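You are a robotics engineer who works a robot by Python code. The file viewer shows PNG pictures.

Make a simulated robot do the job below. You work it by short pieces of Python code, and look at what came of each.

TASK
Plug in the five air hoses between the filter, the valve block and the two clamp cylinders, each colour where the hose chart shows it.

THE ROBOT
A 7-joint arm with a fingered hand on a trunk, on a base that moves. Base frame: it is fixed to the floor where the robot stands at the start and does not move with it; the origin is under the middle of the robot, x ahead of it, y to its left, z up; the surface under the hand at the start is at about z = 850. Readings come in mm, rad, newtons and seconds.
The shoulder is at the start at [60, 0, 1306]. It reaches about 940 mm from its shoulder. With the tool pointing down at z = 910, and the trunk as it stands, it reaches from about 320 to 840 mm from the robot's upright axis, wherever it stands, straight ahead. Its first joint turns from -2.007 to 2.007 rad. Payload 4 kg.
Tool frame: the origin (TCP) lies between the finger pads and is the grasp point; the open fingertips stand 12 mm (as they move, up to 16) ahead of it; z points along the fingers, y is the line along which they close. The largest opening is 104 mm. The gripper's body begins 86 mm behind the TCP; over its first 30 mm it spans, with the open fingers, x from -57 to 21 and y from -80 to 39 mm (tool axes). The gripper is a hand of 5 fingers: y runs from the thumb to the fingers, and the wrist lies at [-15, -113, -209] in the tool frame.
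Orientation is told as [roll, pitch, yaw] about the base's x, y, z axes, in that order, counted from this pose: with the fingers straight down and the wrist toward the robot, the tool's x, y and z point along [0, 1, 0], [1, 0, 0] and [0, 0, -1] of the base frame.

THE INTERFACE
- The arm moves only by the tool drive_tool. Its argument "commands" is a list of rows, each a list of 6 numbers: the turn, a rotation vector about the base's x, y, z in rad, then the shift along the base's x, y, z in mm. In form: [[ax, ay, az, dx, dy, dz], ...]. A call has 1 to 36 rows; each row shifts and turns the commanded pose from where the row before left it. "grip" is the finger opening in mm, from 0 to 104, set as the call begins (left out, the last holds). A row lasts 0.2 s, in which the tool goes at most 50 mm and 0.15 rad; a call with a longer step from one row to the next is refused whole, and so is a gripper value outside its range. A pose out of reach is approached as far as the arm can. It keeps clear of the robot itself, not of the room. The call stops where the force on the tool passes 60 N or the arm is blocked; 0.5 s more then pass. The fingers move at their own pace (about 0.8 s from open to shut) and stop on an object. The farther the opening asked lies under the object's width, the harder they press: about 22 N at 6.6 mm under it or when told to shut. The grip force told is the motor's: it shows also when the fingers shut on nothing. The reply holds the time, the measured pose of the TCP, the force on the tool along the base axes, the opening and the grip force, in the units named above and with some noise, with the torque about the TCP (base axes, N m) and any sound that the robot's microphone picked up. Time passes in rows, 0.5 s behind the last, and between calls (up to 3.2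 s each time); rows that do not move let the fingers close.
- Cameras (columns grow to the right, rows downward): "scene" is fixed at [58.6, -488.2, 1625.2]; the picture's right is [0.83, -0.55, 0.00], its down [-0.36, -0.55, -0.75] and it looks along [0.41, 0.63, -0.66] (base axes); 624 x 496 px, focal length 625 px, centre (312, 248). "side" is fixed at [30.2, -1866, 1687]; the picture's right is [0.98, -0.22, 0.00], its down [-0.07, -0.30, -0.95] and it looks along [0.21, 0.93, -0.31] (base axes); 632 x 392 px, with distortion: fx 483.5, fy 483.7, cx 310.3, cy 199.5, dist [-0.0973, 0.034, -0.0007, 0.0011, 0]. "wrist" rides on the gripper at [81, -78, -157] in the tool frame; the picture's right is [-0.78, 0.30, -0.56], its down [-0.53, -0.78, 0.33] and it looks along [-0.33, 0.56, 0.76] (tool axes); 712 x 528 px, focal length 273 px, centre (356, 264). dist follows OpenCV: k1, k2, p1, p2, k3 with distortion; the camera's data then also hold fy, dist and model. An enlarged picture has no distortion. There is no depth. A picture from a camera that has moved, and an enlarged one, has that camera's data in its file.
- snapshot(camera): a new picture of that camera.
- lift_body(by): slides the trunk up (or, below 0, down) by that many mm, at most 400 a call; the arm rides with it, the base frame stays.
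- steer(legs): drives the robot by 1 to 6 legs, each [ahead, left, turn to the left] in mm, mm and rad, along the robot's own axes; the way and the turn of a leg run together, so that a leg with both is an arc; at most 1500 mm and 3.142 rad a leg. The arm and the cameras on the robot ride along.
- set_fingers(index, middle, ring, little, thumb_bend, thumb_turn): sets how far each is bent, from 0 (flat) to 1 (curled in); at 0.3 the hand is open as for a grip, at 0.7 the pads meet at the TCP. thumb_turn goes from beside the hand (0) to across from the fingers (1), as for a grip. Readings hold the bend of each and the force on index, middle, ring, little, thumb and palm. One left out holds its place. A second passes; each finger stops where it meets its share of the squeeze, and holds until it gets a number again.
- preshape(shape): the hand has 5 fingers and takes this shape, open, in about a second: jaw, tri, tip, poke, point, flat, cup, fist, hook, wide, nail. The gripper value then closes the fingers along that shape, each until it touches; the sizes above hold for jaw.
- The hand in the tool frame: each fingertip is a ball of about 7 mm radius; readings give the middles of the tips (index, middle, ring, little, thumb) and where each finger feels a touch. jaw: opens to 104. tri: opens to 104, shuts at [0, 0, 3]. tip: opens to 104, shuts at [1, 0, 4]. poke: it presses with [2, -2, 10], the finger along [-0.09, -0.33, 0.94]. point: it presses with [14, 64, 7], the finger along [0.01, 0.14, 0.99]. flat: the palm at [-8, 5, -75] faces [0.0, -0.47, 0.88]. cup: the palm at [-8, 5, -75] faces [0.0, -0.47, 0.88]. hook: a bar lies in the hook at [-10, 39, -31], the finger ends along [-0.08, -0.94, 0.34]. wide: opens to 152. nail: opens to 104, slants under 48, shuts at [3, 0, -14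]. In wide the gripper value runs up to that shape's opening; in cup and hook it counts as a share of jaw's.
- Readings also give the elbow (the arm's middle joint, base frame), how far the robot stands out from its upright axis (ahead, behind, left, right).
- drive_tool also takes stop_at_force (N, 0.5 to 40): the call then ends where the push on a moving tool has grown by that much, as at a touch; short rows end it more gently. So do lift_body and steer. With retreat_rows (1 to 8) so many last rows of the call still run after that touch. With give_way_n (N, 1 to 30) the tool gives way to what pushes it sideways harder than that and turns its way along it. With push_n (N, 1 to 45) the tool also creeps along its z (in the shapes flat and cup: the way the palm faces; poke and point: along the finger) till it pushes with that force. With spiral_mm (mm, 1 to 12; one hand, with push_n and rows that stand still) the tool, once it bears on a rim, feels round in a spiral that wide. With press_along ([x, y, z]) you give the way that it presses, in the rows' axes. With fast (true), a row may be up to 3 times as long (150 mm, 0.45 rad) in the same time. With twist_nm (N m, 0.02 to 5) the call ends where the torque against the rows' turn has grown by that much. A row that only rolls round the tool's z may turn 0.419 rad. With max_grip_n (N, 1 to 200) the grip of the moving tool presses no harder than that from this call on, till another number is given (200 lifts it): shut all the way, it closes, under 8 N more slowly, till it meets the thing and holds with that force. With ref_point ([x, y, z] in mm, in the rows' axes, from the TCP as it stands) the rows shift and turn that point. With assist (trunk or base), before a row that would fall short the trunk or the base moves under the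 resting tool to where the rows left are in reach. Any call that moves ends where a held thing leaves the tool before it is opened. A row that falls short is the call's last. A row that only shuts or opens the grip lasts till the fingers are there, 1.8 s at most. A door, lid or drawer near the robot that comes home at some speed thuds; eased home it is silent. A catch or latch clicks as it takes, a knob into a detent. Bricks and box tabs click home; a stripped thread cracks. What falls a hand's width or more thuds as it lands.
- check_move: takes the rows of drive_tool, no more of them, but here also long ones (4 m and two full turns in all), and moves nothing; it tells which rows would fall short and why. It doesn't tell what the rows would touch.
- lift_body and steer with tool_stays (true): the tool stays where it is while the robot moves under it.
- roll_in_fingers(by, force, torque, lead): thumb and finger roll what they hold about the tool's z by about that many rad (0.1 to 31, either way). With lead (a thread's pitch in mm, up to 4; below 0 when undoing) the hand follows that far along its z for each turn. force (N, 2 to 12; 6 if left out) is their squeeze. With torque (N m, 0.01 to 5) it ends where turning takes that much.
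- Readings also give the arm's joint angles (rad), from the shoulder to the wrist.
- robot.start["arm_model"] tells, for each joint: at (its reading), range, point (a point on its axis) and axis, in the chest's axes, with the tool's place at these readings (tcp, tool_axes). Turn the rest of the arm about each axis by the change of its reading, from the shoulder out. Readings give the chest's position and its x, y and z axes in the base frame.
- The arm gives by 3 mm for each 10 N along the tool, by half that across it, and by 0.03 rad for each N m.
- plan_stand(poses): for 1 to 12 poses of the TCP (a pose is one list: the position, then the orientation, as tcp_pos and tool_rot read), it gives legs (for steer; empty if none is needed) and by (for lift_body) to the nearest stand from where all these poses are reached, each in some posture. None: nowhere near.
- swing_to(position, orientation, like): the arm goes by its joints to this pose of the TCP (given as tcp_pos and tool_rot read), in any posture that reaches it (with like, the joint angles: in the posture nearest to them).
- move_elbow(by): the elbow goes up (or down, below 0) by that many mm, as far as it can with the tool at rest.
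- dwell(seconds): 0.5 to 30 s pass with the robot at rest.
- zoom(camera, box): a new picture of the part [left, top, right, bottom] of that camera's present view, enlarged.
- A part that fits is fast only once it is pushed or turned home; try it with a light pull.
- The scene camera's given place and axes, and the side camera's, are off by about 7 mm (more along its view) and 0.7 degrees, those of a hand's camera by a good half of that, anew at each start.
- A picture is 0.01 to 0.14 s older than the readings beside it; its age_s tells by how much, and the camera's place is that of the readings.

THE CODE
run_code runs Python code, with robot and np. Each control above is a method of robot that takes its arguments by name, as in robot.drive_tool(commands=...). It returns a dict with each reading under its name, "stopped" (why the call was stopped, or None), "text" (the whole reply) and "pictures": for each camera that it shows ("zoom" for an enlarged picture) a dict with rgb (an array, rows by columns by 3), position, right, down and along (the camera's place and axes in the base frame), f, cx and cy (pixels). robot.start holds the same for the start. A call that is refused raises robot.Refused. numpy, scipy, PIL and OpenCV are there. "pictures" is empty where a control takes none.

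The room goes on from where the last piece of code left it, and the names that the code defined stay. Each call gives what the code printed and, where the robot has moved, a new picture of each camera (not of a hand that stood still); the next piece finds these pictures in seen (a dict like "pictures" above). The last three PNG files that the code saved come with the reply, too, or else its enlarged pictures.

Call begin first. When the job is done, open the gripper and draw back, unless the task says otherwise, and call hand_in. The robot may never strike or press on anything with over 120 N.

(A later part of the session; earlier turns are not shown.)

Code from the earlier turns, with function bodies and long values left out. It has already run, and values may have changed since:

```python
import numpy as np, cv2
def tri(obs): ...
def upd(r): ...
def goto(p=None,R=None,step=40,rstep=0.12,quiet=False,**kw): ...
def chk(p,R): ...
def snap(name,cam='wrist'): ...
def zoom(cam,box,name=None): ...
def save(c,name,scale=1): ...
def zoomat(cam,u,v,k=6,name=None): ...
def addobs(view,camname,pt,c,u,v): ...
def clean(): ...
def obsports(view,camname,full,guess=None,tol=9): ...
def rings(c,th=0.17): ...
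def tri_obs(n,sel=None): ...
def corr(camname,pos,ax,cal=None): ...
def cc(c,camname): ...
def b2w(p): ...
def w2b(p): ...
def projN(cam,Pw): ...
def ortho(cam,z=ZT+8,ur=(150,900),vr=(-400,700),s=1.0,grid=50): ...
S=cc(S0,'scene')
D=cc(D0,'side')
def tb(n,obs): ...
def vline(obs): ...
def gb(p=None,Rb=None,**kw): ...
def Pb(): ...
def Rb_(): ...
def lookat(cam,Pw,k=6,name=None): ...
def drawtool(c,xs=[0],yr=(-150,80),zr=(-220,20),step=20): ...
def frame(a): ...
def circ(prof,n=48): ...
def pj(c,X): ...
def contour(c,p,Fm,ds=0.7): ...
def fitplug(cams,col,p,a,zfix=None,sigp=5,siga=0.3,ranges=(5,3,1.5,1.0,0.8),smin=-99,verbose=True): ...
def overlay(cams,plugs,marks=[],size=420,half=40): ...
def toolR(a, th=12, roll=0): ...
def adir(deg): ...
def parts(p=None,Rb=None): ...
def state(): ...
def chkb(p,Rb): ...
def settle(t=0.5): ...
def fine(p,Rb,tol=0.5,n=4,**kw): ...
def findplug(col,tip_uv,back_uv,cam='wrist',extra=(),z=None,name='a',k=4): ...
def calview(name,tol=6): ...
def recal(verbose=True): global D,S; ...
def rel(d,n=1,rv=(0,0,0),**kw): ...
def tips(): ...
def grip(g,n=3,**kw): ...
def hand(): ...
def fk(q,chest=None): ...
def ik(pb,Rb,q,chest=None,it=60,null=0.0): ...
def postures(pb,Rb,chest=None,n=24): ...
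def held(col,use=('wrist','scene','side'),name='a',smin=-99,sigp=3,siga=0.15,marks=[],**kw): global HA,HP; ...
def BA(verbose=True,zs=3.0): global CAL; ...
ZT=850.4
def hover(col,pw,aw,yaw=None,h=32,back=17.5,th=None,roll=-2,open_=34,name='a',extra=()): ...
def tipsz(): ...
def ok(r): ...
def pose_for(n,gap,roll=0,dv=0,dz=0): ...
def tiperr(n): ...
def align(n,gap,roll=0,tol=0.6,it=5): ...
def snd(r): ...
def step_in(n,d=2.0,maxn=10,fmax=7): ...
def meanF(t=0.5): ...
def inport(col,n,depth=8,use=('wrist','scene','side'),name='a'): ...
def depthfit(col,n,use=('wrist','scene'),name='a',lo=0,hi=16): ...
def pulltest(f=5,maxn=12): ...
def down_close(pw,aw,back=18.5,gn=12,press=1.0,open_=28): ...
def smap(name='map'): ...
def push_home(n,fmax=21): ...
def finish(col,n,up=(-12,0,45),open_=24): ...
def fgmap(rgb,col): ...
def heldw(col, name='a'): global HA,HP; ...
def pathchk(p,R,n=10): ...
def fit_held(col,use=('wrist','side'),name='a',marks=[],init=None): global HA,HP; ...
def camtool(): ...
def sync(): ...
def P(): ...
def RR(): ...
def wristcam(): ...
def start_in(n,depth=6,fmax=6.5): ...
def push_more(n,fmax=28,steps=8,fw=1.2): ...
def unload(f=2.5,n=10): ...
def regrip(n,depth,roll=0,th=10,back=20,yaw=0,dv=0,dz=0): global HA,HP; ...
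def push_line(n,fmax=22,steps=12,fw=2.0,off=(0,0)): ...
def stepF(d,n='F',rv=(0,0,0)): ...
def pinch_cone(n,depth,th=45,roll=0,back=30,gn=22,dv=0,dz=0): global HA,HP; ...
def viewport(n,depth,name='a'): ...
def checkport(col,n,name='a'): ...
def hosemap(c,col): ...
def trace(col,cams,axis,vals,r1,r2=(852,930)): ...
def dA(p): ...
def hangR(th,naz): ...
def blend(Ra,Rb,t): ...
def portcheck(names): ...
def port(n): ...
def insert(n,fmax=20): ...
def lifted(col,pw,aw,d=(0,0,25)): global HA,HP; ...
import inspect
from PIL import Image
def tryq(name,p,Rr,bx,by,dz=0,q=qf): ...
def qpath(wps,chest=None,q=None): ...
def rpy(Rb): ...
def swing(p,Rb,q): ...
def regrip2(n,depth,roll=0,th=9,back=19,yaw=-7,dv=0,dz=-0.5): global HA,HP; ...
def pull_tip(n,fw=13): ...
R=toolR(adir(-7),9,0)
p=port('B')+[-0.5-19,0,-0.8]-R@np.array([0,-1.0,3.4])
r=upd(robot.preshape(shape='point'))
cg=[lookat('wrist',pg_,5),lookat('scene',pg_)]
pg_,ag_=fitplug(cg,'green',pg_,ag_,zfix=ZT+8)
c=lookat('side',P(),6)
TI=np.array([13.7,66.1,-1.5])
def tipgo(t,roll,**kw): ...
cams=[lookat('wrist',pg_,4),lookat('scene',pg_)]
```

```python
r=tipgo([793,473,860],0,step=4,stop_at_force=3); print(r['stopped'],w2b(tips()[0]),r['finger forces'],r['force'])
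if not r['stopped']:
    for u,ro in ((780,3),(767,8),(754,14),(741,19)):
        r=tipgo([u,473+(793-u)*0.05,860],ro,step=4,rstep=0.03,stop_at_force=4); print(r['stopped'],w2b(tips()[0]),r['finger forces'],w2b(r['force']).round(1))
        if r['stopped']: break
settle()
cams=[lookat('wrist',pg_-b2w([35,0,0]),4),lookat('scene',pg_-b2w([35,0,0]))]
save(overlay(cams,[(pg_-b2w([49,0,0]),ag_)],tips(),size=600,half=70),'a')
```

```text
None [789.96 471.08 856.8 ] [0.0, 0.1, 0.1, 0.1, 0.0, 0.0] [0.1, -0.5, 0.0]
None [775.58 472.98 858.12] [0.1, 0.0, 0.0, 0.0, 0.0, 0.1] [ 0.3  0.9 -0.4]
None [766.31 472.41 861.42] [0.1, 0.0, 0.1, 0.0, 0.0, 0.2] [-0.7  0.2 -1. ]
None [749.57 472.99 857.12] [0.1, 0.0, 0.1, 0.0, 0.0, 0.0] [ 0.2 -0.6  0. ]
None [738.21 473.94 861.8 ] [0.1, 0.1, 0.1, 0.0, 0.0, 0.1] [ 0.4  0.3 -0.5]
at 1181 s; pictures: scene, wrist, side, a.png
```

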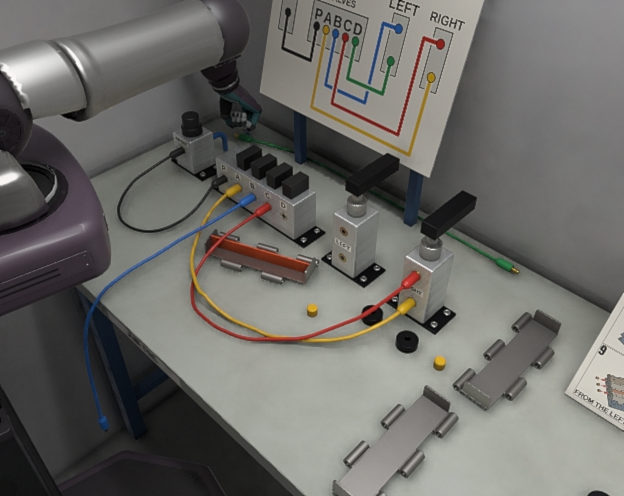

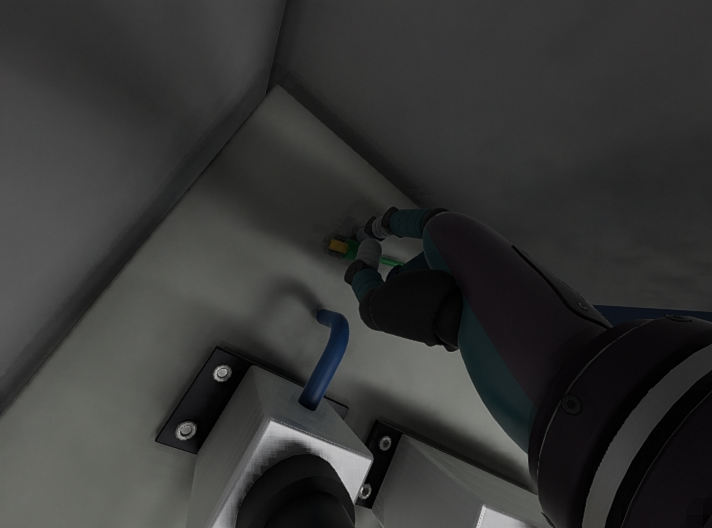

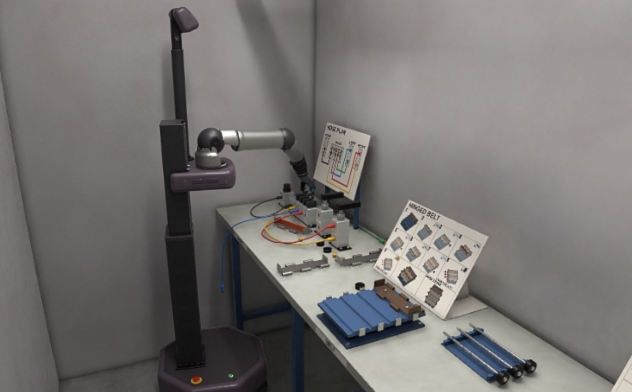

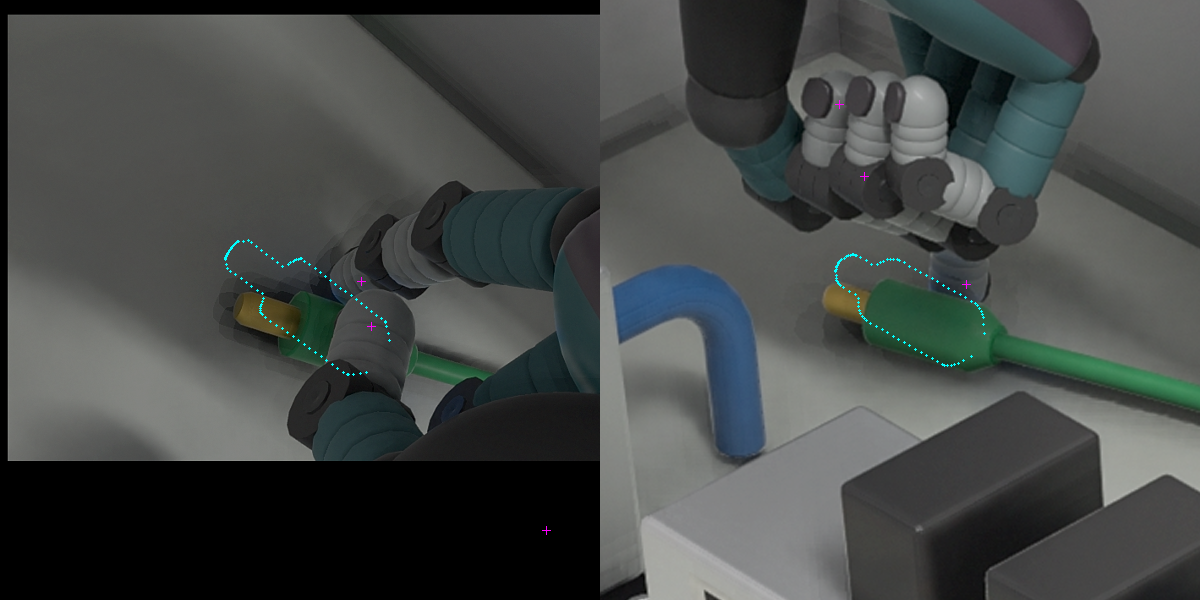

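```python
ok(tipgo([745,476,900],15,step=8,rstep=0.04,stop_at_force=4)); ok(tipgo([760,500,1000],0,step=15,stop_at_force=5))
ok(gb([670,490,1060],toolR(adir(90),8),step=15,quiet=True,stop_at_force=5))
r=upd(robot.preshape(shape='tri')); grip(30,4); settle()
p0=b2w([728,483,858.4]); a0=b2w(adir(108))
cg=[lookat('wrist',p0,5),lookat('scene',p0)]
pg_,ag_=fitplug(cg,'green',p0,a0,zfix=ZT+8,sigp=15,ranges=(12,8,5,3,1.5,1.0,0.8))
save(overlay(cg,[(pg_,ag_)],[],size=600,half=90),'a')
```

```text
green bench p [722.62 483.77 859.37] axis [-0.27  0.96 -0.  ] n [138, 150] med 0.1
at 1199 s; pictures: scene, wrist, side, a.png
```

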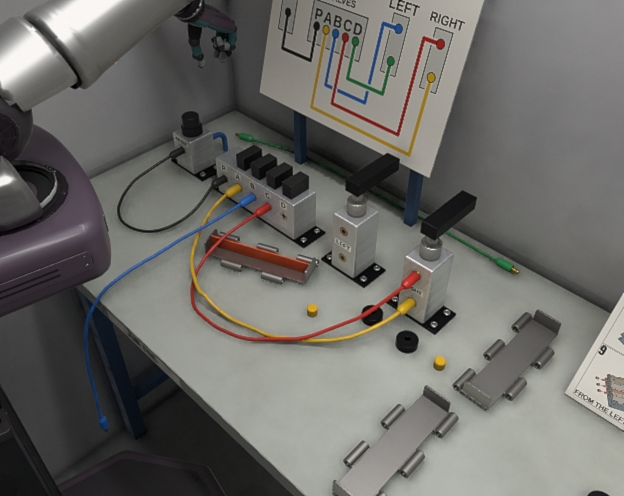

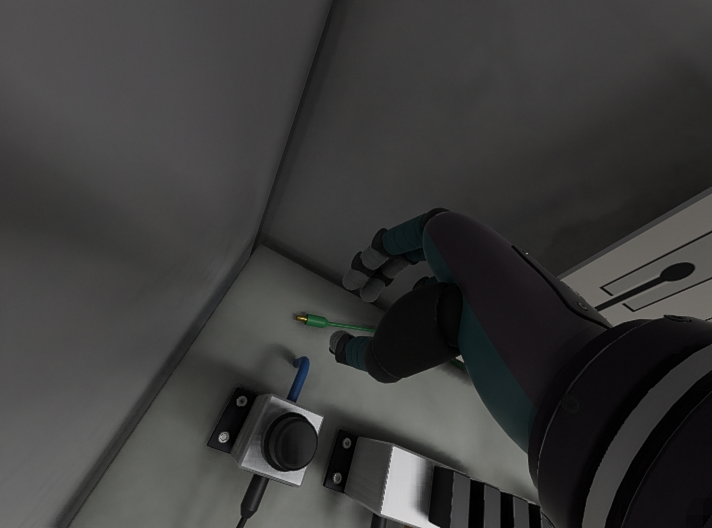

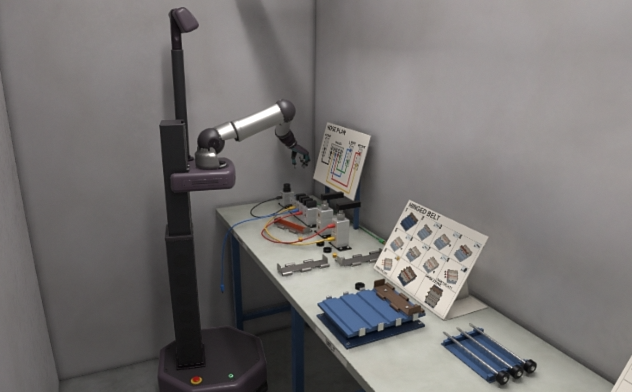

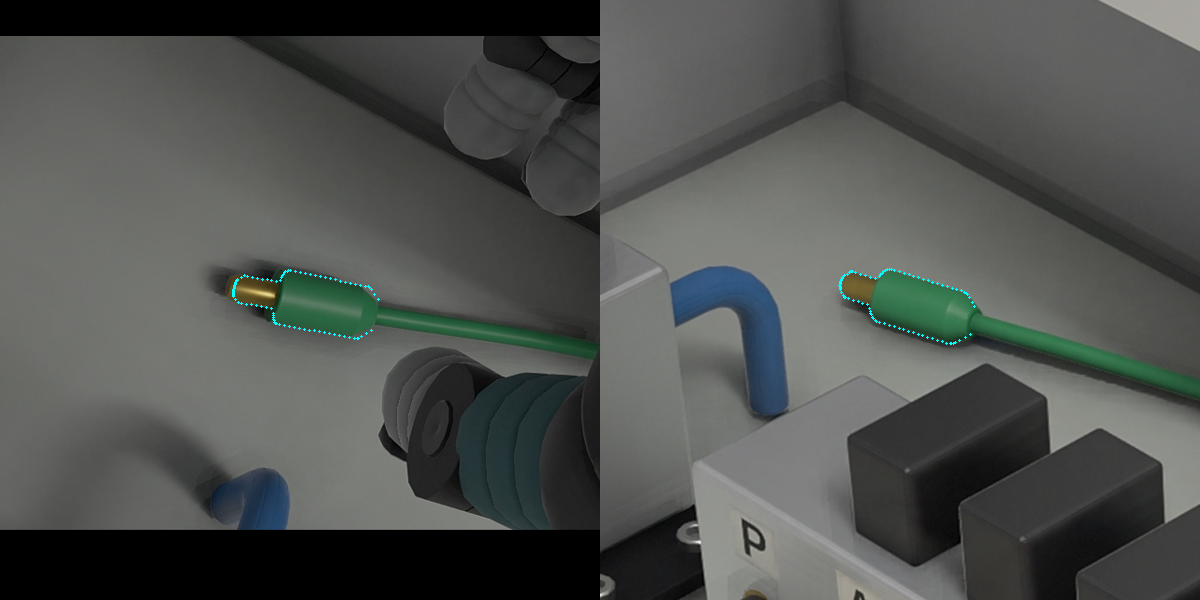

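```python
Rg=toolR(adir(97),8,-2)
ok(gb([722,495,950],Rg,step=15,quiet=True,stop_at_force=5)); ok(gb([726,485,893],Rg,step=10,quiet=True,stop_at_force=4))
pg_[2]=ZT+8
pg_,ag_=hover('green',pg_,ag_,yaw=97,back=17.5,open_=30,h=28)
c=lookat('scene',b2w([710,390,1010]),6); Image.fromarray(c['rgb']).save('b.png')
```

```text
green bench p [722.87 485.09 858.4 ] axis [-0.26  0.96  0.  ] n [152] med 0.11
tcp b [726.8 467.2 887.7] q [-0.229, 1.573, 0.883, 1.11, 1.047, -0.59, -1.545] elbow [ 461.  162. 1288.] {'wrist': array([ 613.,  409., 1088.]), 'cam': array([ 636.,  515., 1051.])} F [0.7 0.  0.1] w 28.1 0.0
at 1216 s; pictures: scene, wrist, side, a.png, b.png
```

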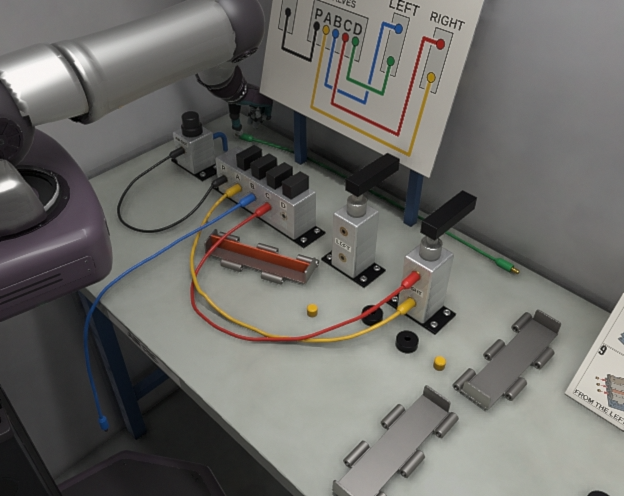

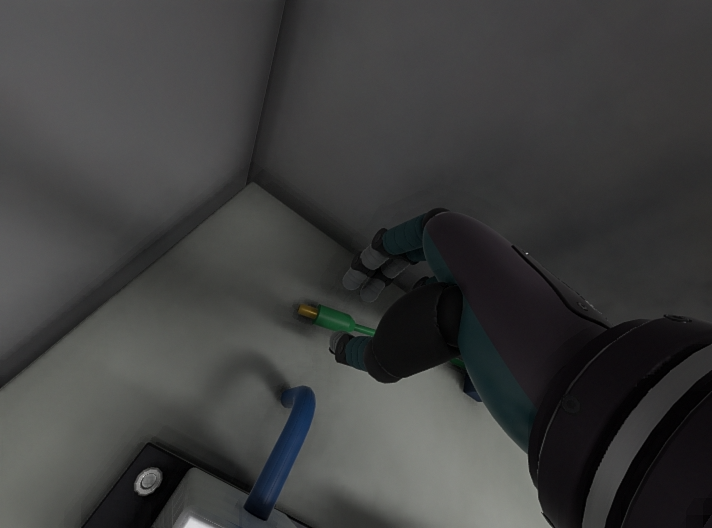

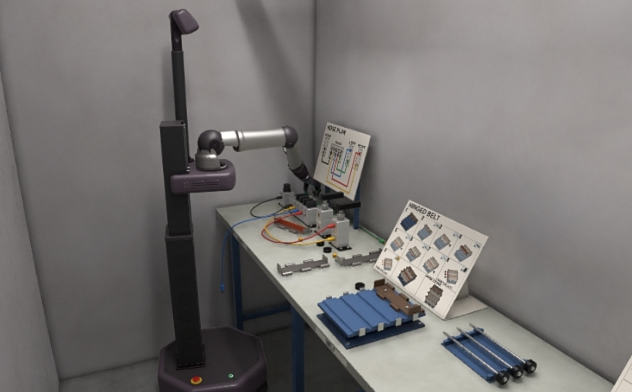

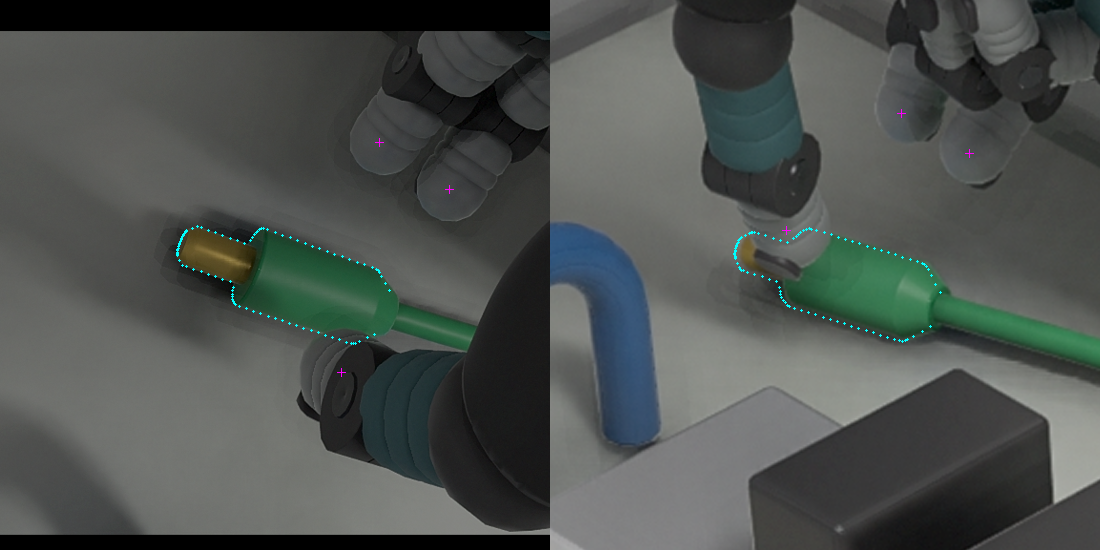

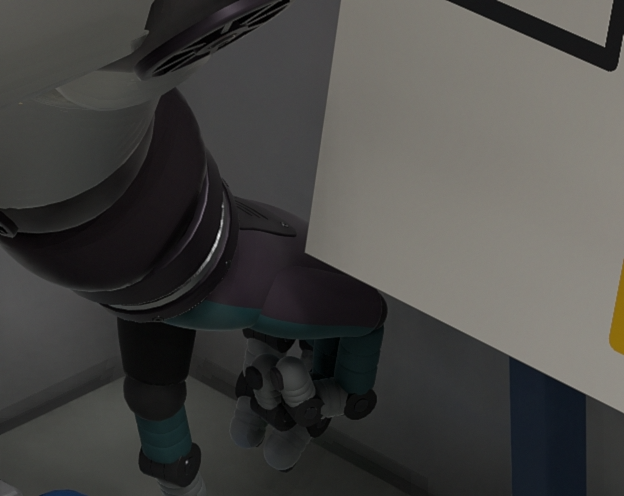

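```python
if down_close(pg_,ag_,back=17.5):
    for i in range(2):
        if meanF()[2]<6: rel([0,0,-1.0])
    print(meanF()); hand()
    lifted('green',pg_,ag_,d=(0,12,25))
```

```text
touch True [729.22 467.86 862.87] want [727.47 468.2  858.39] tips z [860.8 858.2 859.9] [0.0, 0.6, 0.0, 0.0, 0.1, 0.0] [0.0, -0.7, 1.4]
press [728.78 468.26 863.05] [860.9 858.2 859.1] [0.0, 0.8, 0.0, 0.0, 2.3, 0.0] [-0.6, -0.7, 3.1]
press [728.08 468.71 861.23] [859.1 857.7 858.2] [0.0, 1.0, 0.0, 0.1, 2.3, 0.0] [-0.1, -1.4, 3.4]
along err 0.33144089064231486
w 17.2 g 11.7 ff [4.2, 7.6, 0.0, 0.1, 8.9, 0.0] tips [[7.9, 13.3, 3.3], [-8.7, 14.2, 2.3], [0.5, -12.0, 1.7]] touch [[8.4, 7.9, 4.5], [-10.3, 10.0, 5.5], None, None, [1.0, -6.3, 2.9]] []
[728.15 468.09 861.59] [859.9 858.7 859.5] [1.4, 0.0, 3.7]
[ 0.06 -0.55  7.91]
w 16.5 g 11.9 ff [4.2, 10.0, 0.0, 0.0, 10.9, 0.0] tips [[7.9, 13.3, 3.3], [-8.5, 12.6, 3.2], [0.5, -12.0, 1.7]] touch [[7.8, 8.3, 4.8], [-10.1, 10.3, 5.4], None, None, [1.2, -7.2, 2.8]] []
in tool [15.85 -0.12  6.3 ] [ 0.99 -0.    0.16]
w 14.5 g 8.2 ff [3.1, 3.4, 0.1, 0.0, 6.5, 0.0] tips [[7.9, 12.9, 5.0], [-8.2, 14.6, 4.1], [0.5, -12.0, 1.7]] touch [[7.7, 8.0, 4.8], [-8.8, 8.7, 3.8], None, None, [1.5, -7.7, 3.2]] []
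at 1234 s; pictures: scene, wrist, side, a.png
```

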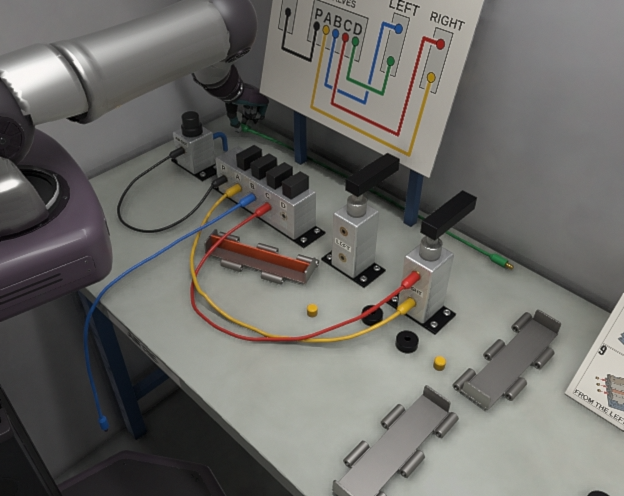

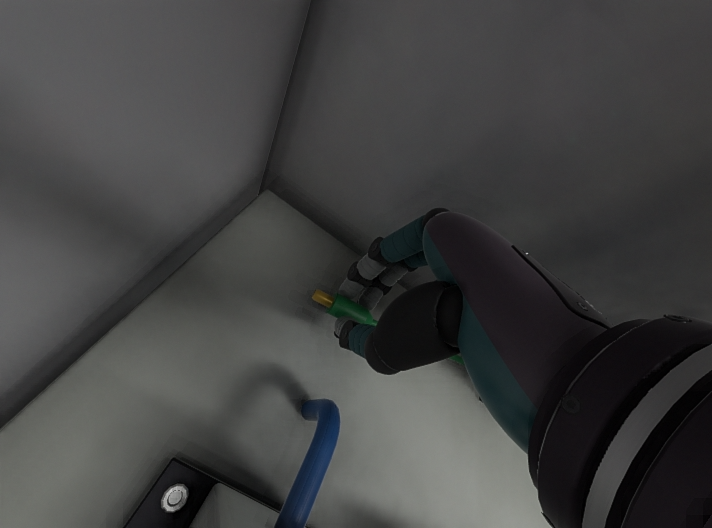

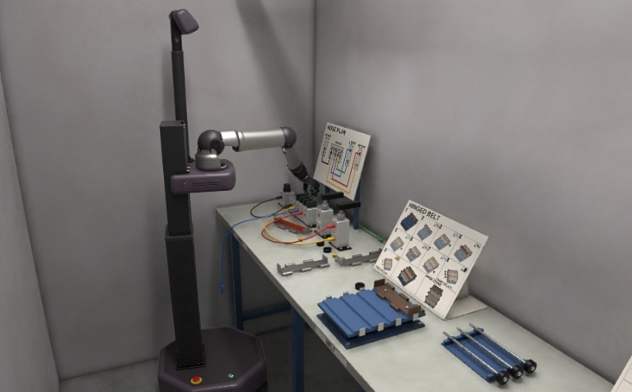

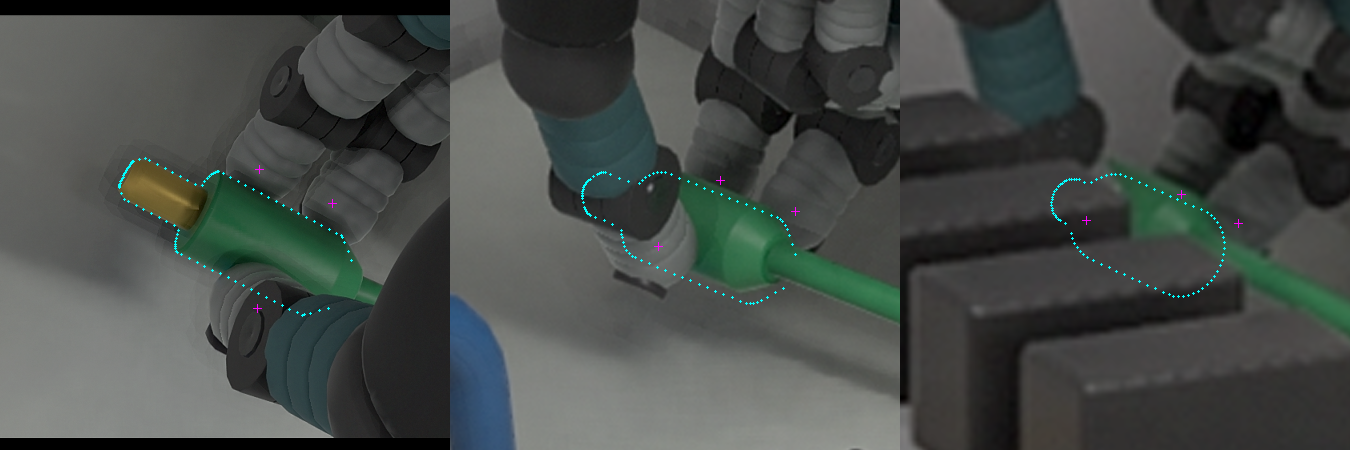

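```python
grip(0,6,max_grip_n=13); hand(); upd(robot.dwell(seconds=1.5)); hand()
fit_held2('green',use=('wrist',),p0z=0.14,sp=0.03,marks=tips())
```

```text
w 13.8 g 9.0 ff [3.6, 3.6, 0.1, 0.0, 7.1, 0.0] tips [[7.9, 12.9, 5.0], [-8.2, 14.6, 4.1], [1.1, -12.8, 1.9]] touch [[8.2, 7.7, 3.7], [-9.4, 8.4, 4.0], None, None, [0.9, -6.8, 2.3]] []
w 13.8 g 8.8 ff [3.6, 3.5, 0.0, 0.1, 7.1, 0.1] tips [[7.9, 12.9, 5.0], [-8.2, 14.6, 4.1], [1.1, -12.8, 1.9]] touch [[7.3, 7.7, 4.0], [-9.6, 9.0, 4.0], None, None, [1.2, -7.3, 2.8]] []
green in tool [15.66 -0.31  6.34] [0.99 0.01 0.14] n [171] pin [0.   0.47 3.4 ] [-15.9  -0.8   0.7]
at 1241 s; pictures: scene, wrist, side, a.png
```

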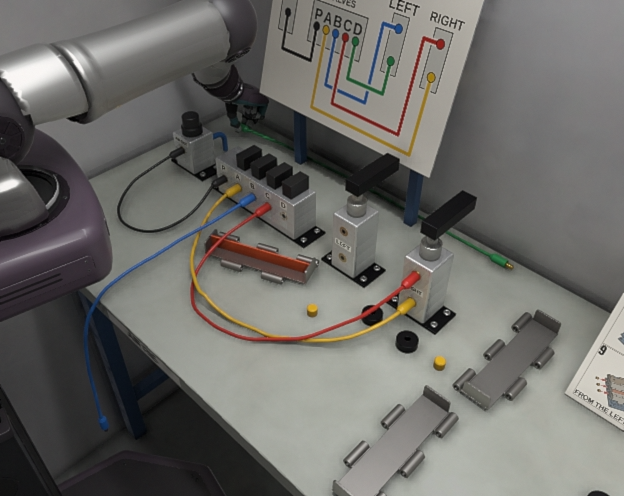

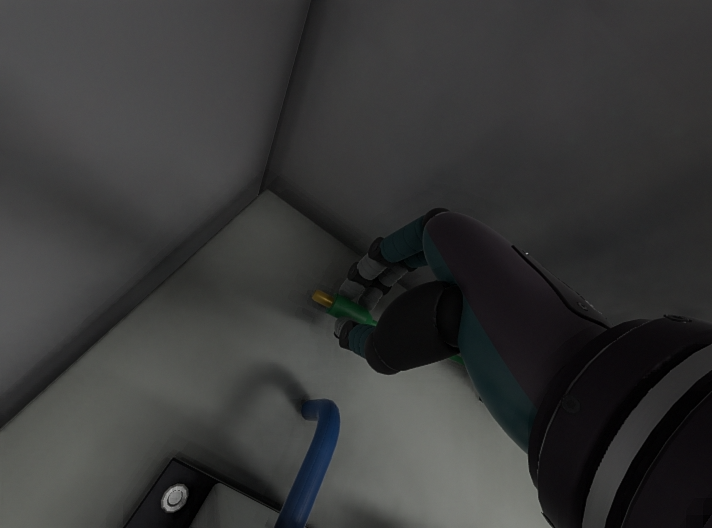

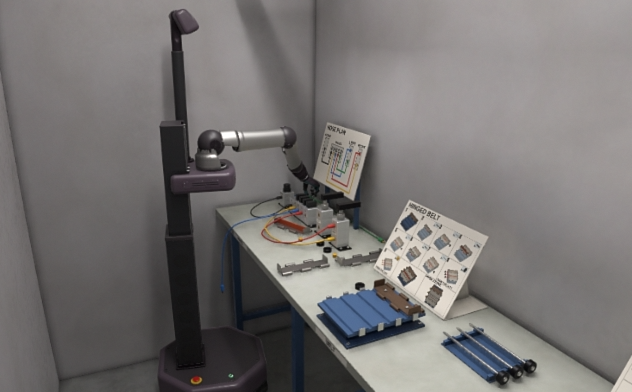

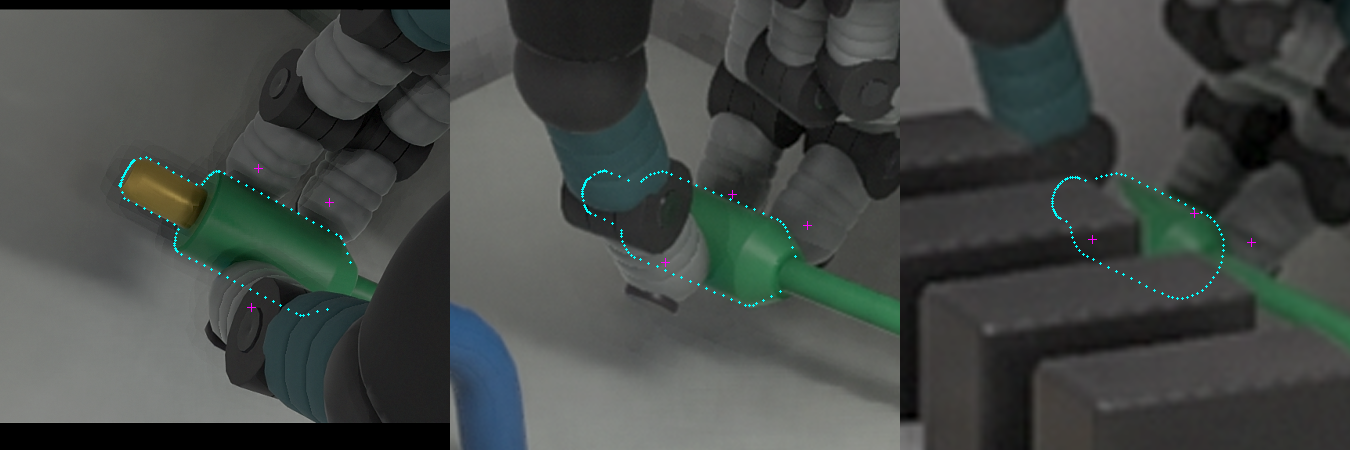

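```python
grip(0,5,max_grip_n=17); hand(); upd(robot.dwell(seconds=1.0)); hand()
```

```text
w 12.7 g 12.0 ff [4.8, 5.4, 0.0, 0.1, 10.1, 0.1] tips [[8.4, 11.4, 4.1], [-7.6, 12.8, 2.2], [1.1, -12.8, 1.9]] touch [[7.7, 8.2, 5.5], [-8.3, 8.0, 3.8], None, None, [1.5, -7.3, 2.2]] []
w 12.7 g 11.7 ff [4.8, 5.3, 0.0, 0.0, 10.1, 0.1] tips [[8.4, 11.4, 4.1], [-7.6, 12.8, 2.2], [1.1, -12.8, 1.9]] touch [[7.5, 8.6, 4.6], [-8.1, 8.6, 3.4], None, None, [1.5, -6.8, 2.8]] []
at 1247 s; pictures: scene, wrist, side
```

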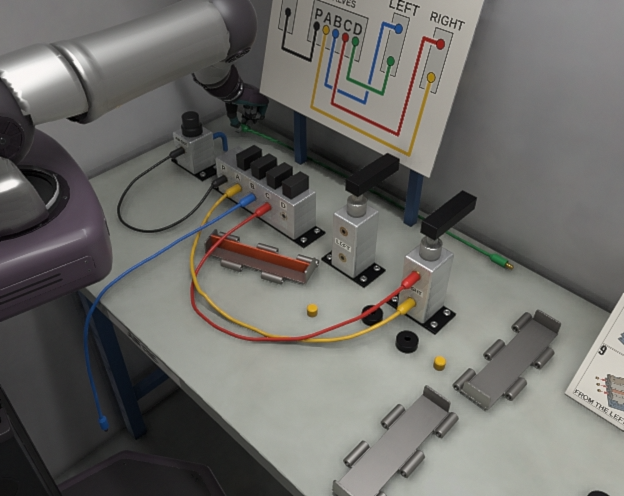

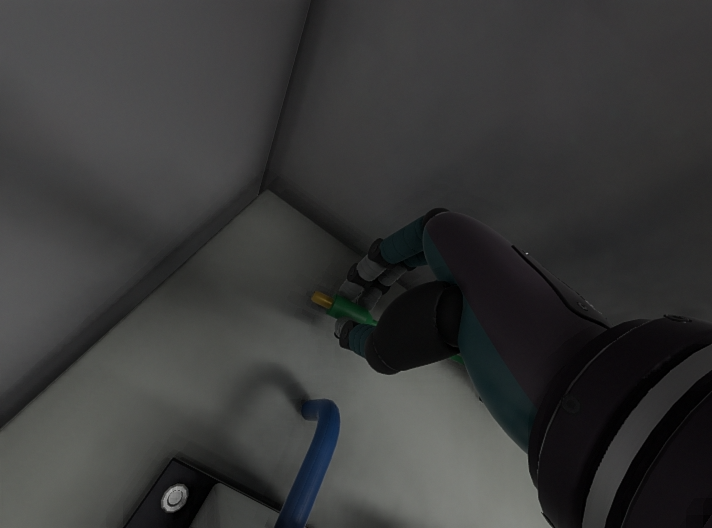

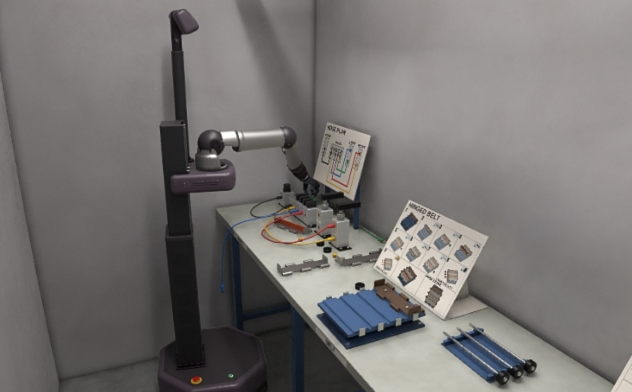

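```python
for p,yaw,th in (([728,515,950],92,12),([733,528,1080],88,24),([733,528,1320],85,30)):
    Rr=toolR(adir(yaw),th); t=chkb(p,Rr)
    if not t.startswith('every'): print(t); break
    ok(gb(p,Rr,step=12,rstep=0.06,quiet=True,stop_at_force=3.5)); state()
hand()
```

```text
tcp b [727.1 514.6 950.5] q [-0.293, 1.485, 0.951, 1.086, 1.246, -0.682, -1.578] elbow [ 455.  184. 1322.] {'wrist': array([ 617.,  452., 1152.]), 'cam': array([ 648.,  558., 1121.])} F [ 0.4 -0.3 -0.1] w 12.8 11.7
tcp b [ 734.1  527.3 1078.3] q [-0.182, 1.321, 1.1, 1.211, 1.337, -0.696, -1.508] elbow [ 452.  145. 1380.] {'wrist': array([ 617.,  434., 1263.]), 'cam': array([ 657.,  541., 1255.])} F [-0.  -0.5  0.4] w 12.8 11.9
tcp b [ 732.5  528.4 1322.4] q [-0.126, 1.042, 1.381, 1.089, 1.696, -0.955, -1.785] elbow [ 413.  129. 1468.] {'wrist': array([ 610.,  421., 1496.]), 'cam': array([ 653.,  527., 1498.])} F [ 0.7 -0.2 -0.8] w 11.9 11.8
w 11.9 g 11.8 ff [4.7, 6.4, 0.1, 0.0, 11.2, 0.0] tips [[8.6, 12.1, 3.9], [-8.0, 13.3, 3.4], [2.3, -12.4, 1.4]] touch [[9.4, 8.5, 4.9], [-7.9, 7.8, 4.6], None, None, [0.7, -6.5, 2.8]] []
at 1271 s; pictures: scene, wrist, side
```

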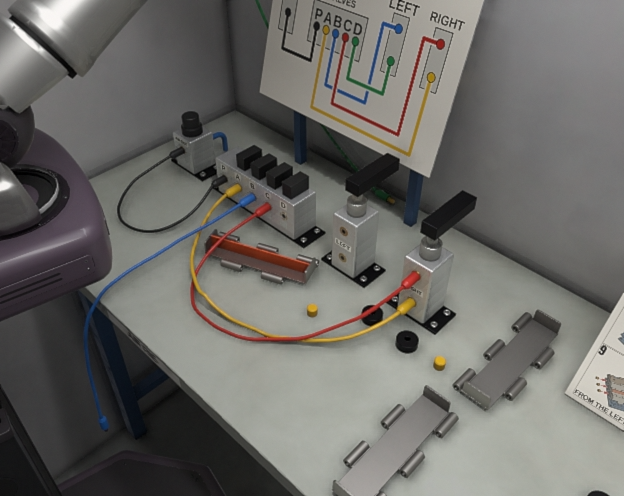

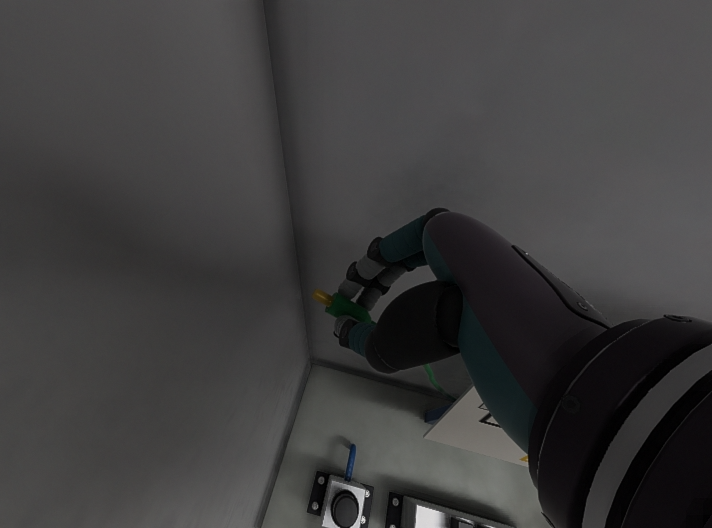

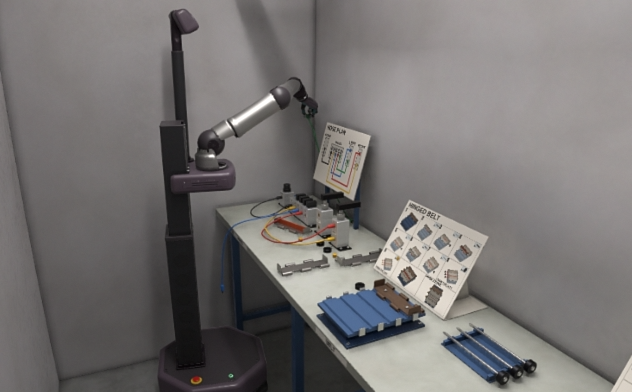

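```python
for p,yaw,th in (([735,525,1440],85,45),([735,510,1550],85,52)):
    Rr=toolR(adir(yaw),th); t=chkb(p,Rr)
    if not t.startswith('every'): print(t); break
    ok(gb(p,Rr,step=12,rstep=0.06,quiet=True,stop_at_force=2.5)); state()
hand()
```

```text
tcp b [ 735.   525.1 1440.7] q [-0.051, 0.993, 1.55, 1.011, 1.813, -0.911, -1.792] elbow [ 405.  108. 1482.] {'wrist': array([ 608.,  377., 1578.]), 'cam': array([ 653.,  478., 1609.])} F [ 0.3  0.3 -0.3] w 12.8 12.0
tcp b [ 734.6  510.1 1549.5] q [-0.094, 0.93, 1.665, 0.777, 1.908, -1.014, -1.915] elbow [ 391.  122. 1501.] {'wrist': array([ 606.,  347., 1666.]), 'cam': array([ 650.,  443., 1710.])} F [-0.3 -0.6 -0.1] w 12.3 17.2
w 12.3 g 17.2 ff [7.4, 7.6, 0.0, 0.0, 15.3, 0.0] tips [[9.3, 12.6, 4.0], [-8.8, 13.2, 4.5], [0.9, -11.8, 2.4]] touch [[7.7, 8.4, 4.6], [-8.5, 8.6, 3.6], None, None, [1.3, -7.7, 2.7]] []
at 1286 s; pictures: scene, wrist, side
```

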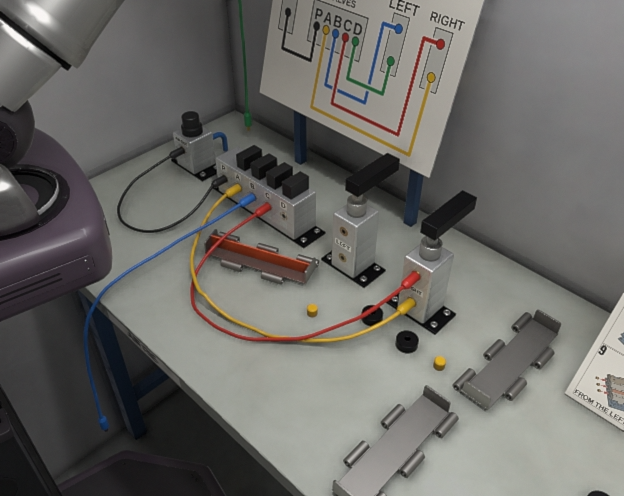

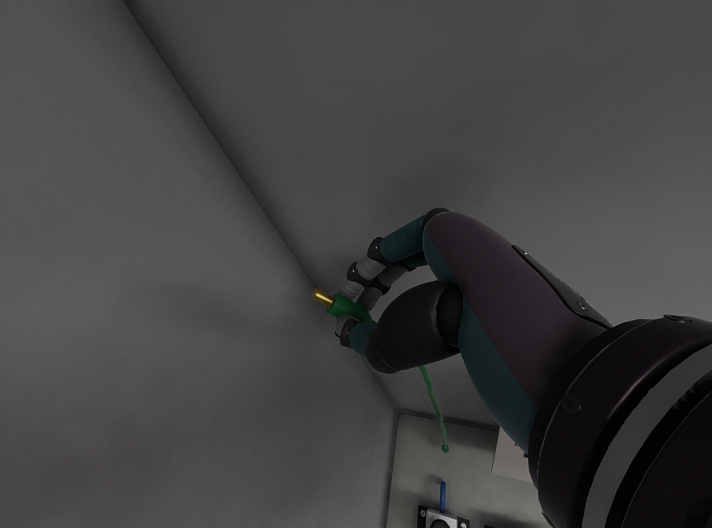

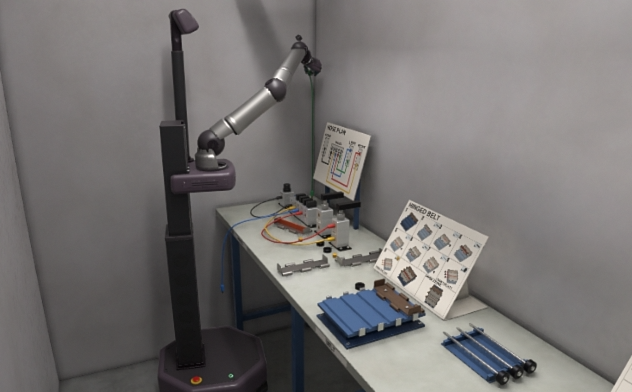

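```python
grip(0,1,max_grip_n=15)
p,Rr=[660,510,1670],toolR(adir(75),52); print(chkb(p,Rr))
ok(gb([720,510,1620],toolR(adir(82),52),step=12,rstep=0.06,quiet=True,stop_at_force=3))
ok(gb(p,Rr,step=12,rstep=0.06,quiet=True,stop_at_force=3)); state()
d=b2w([-280,0,0]); r=upd(robot.steer(legs=[[float(d[0]),float(d[1]),0]],stop_at_force=6)); print(r['stopped'],r['robot x, y, heading']); upd(robot.dwell(seconds=1)); state(); hand()
LP=[([320,540,1545],55,55),([310,440,1460],45,52),([310,300,1340],35,48),([320,170,1200],20,40),([380,65,1040],5,25),([470,22,945],0,8)]
qpath([(p,toolR(adir(y),t)) for p,y,t in LP])
```

```text
every row is in reach
tcp b [ 660.8  509.2 1670.5] q [-0.251, 0.689, 1.602, 0.59, 1.857, -1.26, -1.759] elbow [ 338.  166. 1563.] {'wrist': array([ 508.,  369., 1788.]), 'cam': array([ 568.,  457., 1831.])} F [ 0.2 -0.1 -0.5] w 12.7 10.8
None [-259.6, 115.0, 0.003]
tcp b [ 380.3  508.2 1670. ] q [-0.255, 0.688, 1.599, 0.59, 1.854, -1.262, -1.751] elbow [  50.  161. 1564.] {'wrist': array([ 226.,  370., 1788.]), 'cam': array([ 286.,  457., 1831.])} F [ 0.9  0.3 -0.9] w 13.1 10.0
w 13.1 g 10.0 ff [4.8, 4.5, 0.0, 0.0, 9.2, 0.0] tips [[9.5, 12.7, 4.7], [-9.2, 12.9, 4.5], [2.9, -12.0, 2.3]] touch [[8.6, 8.6, 4.9], [-8.6, 7.9, 4.0], None, None, [2.0, -7.0, 3.3]] []
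[320, 540, 1545] e 0.000 [-0.1   0.48  1.39  1.31  1.72 -1.12 -0.85] elbow [  -8.  138. 1600.] {'wrist': array([ 124.,  458., 1653.]), 'cam': array([ 209.,  517., 1701.])}
[310, 440, 1460] e 0.000 [ 0.31  0.38  1.55  1.68  1.72 -1.07 -0.6 ] elbow [ -58.   91. 1616.] {'wrist': array([ 107.,  397., 1577.]), 'cam': array([ 203.,  443., 1620.])}
[310, 300, 1340] e 0.000 [ 0.7   0.43  1.64  2.06  1.52 -0.98 -0.35] elbow [ -81.   41. 1610.] {'wrist': array([ 110.,  298., 1469.]), 'cam': array([ 214.,  328., 1505.])}
[320, 170, 1200] e 0.000 [ 0.5   0.56  1.1   2.17  1.28 -1.01 -0.08] elbow [ -28.   34. 1587.] {'wrist': array([ 144.,  226., 1350.]), 'cam': array([ 257.,  230., 1372.])}
[380, 65, 1040] e 0.000 [ 0.24  0.97  0.64  1.77  1.35 -1.02 -0.2 ] elbow [  89.   29. 1490.] {'wrist': array([ 269.,  169., 1223.]), 'cam': array([ 380.,  143., 1217.])}
[470, 22, 945] e 0.000 [ 0.11  1.39  0.61  1.01  1.66 -1.16 -0.84] elbow [ 156.   46. 1355.] {'wrist': array([ 426.,  135., 1150.]), 'cam': array([ 528.,  100., 1112.])}
at 1305 s; pictures: scene, wrist, side
```

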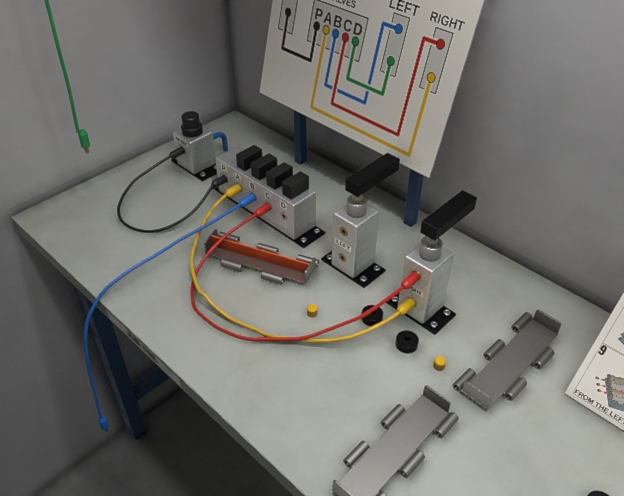

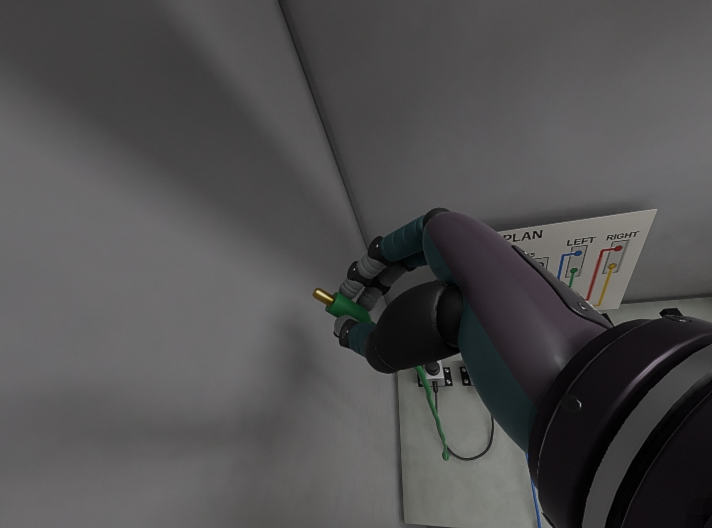

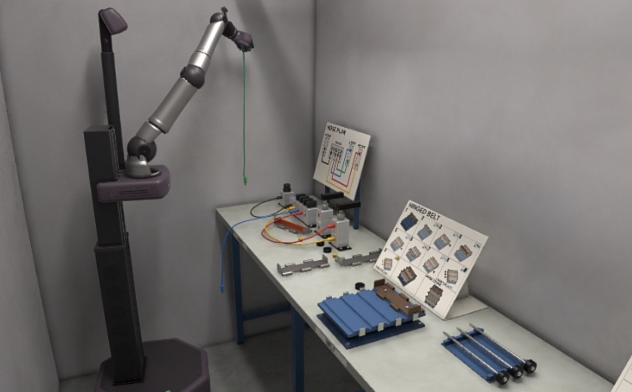

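```python
grip(0,2,max_grip_n=17)
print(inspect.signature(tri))
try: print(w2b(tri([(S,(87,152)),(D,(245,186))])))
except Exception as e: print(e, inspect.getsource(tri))
p,y,t=LP[0]; print(chkb(p,toolR(adir(y),t)))
ok(gb(p,toolR(adir(y),t),step=10,rstep=0.05,quiet=True,stop_at_force=3)); upd(robot.dwell(seconds=2)); state(); hand()
```

```text
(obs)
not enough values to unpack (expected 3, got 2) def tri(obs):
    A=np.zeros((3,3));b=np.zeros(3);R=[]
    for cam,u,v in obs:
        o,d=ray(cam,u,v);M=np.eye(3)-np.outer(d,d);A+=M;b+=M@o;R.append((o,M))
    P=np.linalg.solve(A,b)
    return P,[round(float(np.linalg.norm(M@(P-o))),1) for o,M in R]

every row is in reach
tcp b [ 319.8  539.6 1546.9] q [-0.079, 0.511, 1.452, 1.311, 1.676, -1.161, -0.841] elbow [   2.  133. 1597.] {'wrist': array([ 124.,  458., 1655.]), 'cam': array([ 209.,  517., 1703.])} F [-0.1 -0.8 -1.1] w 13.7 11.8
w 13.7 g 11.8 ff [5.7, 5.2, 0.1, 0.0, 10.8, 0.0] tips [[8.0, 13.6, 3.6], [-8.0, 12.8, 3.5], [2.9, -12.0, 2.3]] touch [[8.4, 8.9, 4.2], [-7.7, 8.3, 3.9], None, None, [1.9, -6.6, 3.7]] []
at 1318 s; pictures: scene, wrist, side
```

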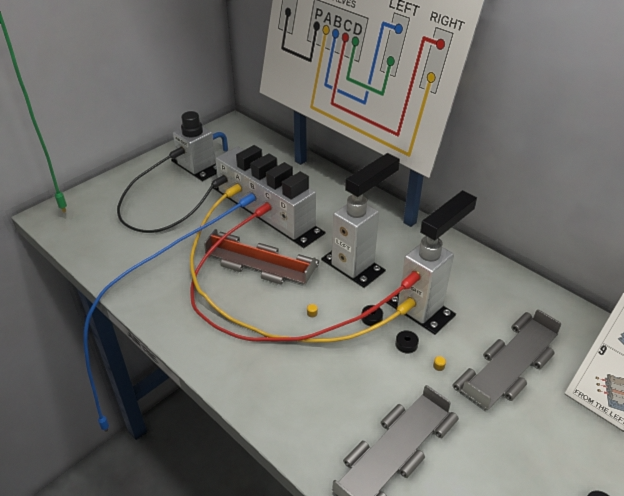

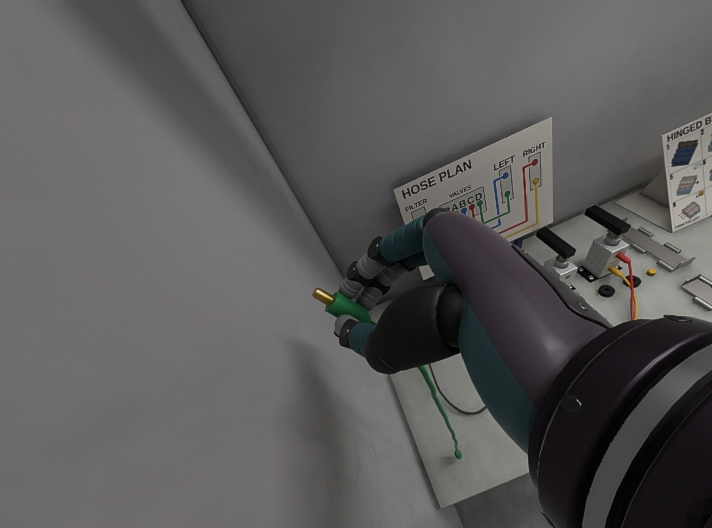

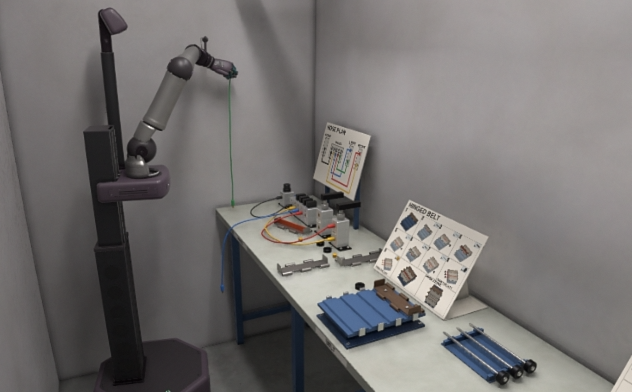

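```python
Pt,e=tri([(S,64,211),(D,233,208)]); print(w2b(Pt),e)
ok(gb([322,530,1522],toolR(adir(55),55),step=6,quiet=True))
for p,y,t in (([322,490,1490],52,54),([320,420,1440],45,52)):
    ok(gb(p,toolR(adir(y),t),step=8,rstep=0.05,quiet=True)); state()
hand()
```

```text
[297.48 516.5  865.11] [0.1, 0.1]
tcp b [ 321.8  490.  1490.5] q [0.147, 0.473, 1.497, 1.566, 1.653, -1.044, -0.681] elbow [ -22.   95. 1614.] {'wrist': array([ 123.,  418., 1601.]), 'cam': array([ 211.,  474., 1648.])} F [ 0.5 -0.   0.1] w 12.4 12.3
tcp b [ 321.   420.6 1441.1] q [0.374, 0.401, 1.552, 1.761, 1.656, -1.012, -0.55] elbow [ -55.   77. 1620.] {'wrist': array([ 118.,  379., 1558.]), 'cam': array([ 214.,  424., 1602.])} F [ 0.   0.7 -0.5] w 12.4 12.1
w 12.4 g 12.1 ff [4.6, 5.4, 0.0, 0.0, 10.2, 0.2] tips [[8.0, 14.0, 4.2], [-8.0, 12.8, 3.5], [2.9, -12.0, 2.3]] touch [[8.2, 9.3, 5.2], [-7.6, 8.2, 3.5], None, None, [1.3, -7.6, 3.3]] []
at 1328 s; pictures: scene, wrist, side
```

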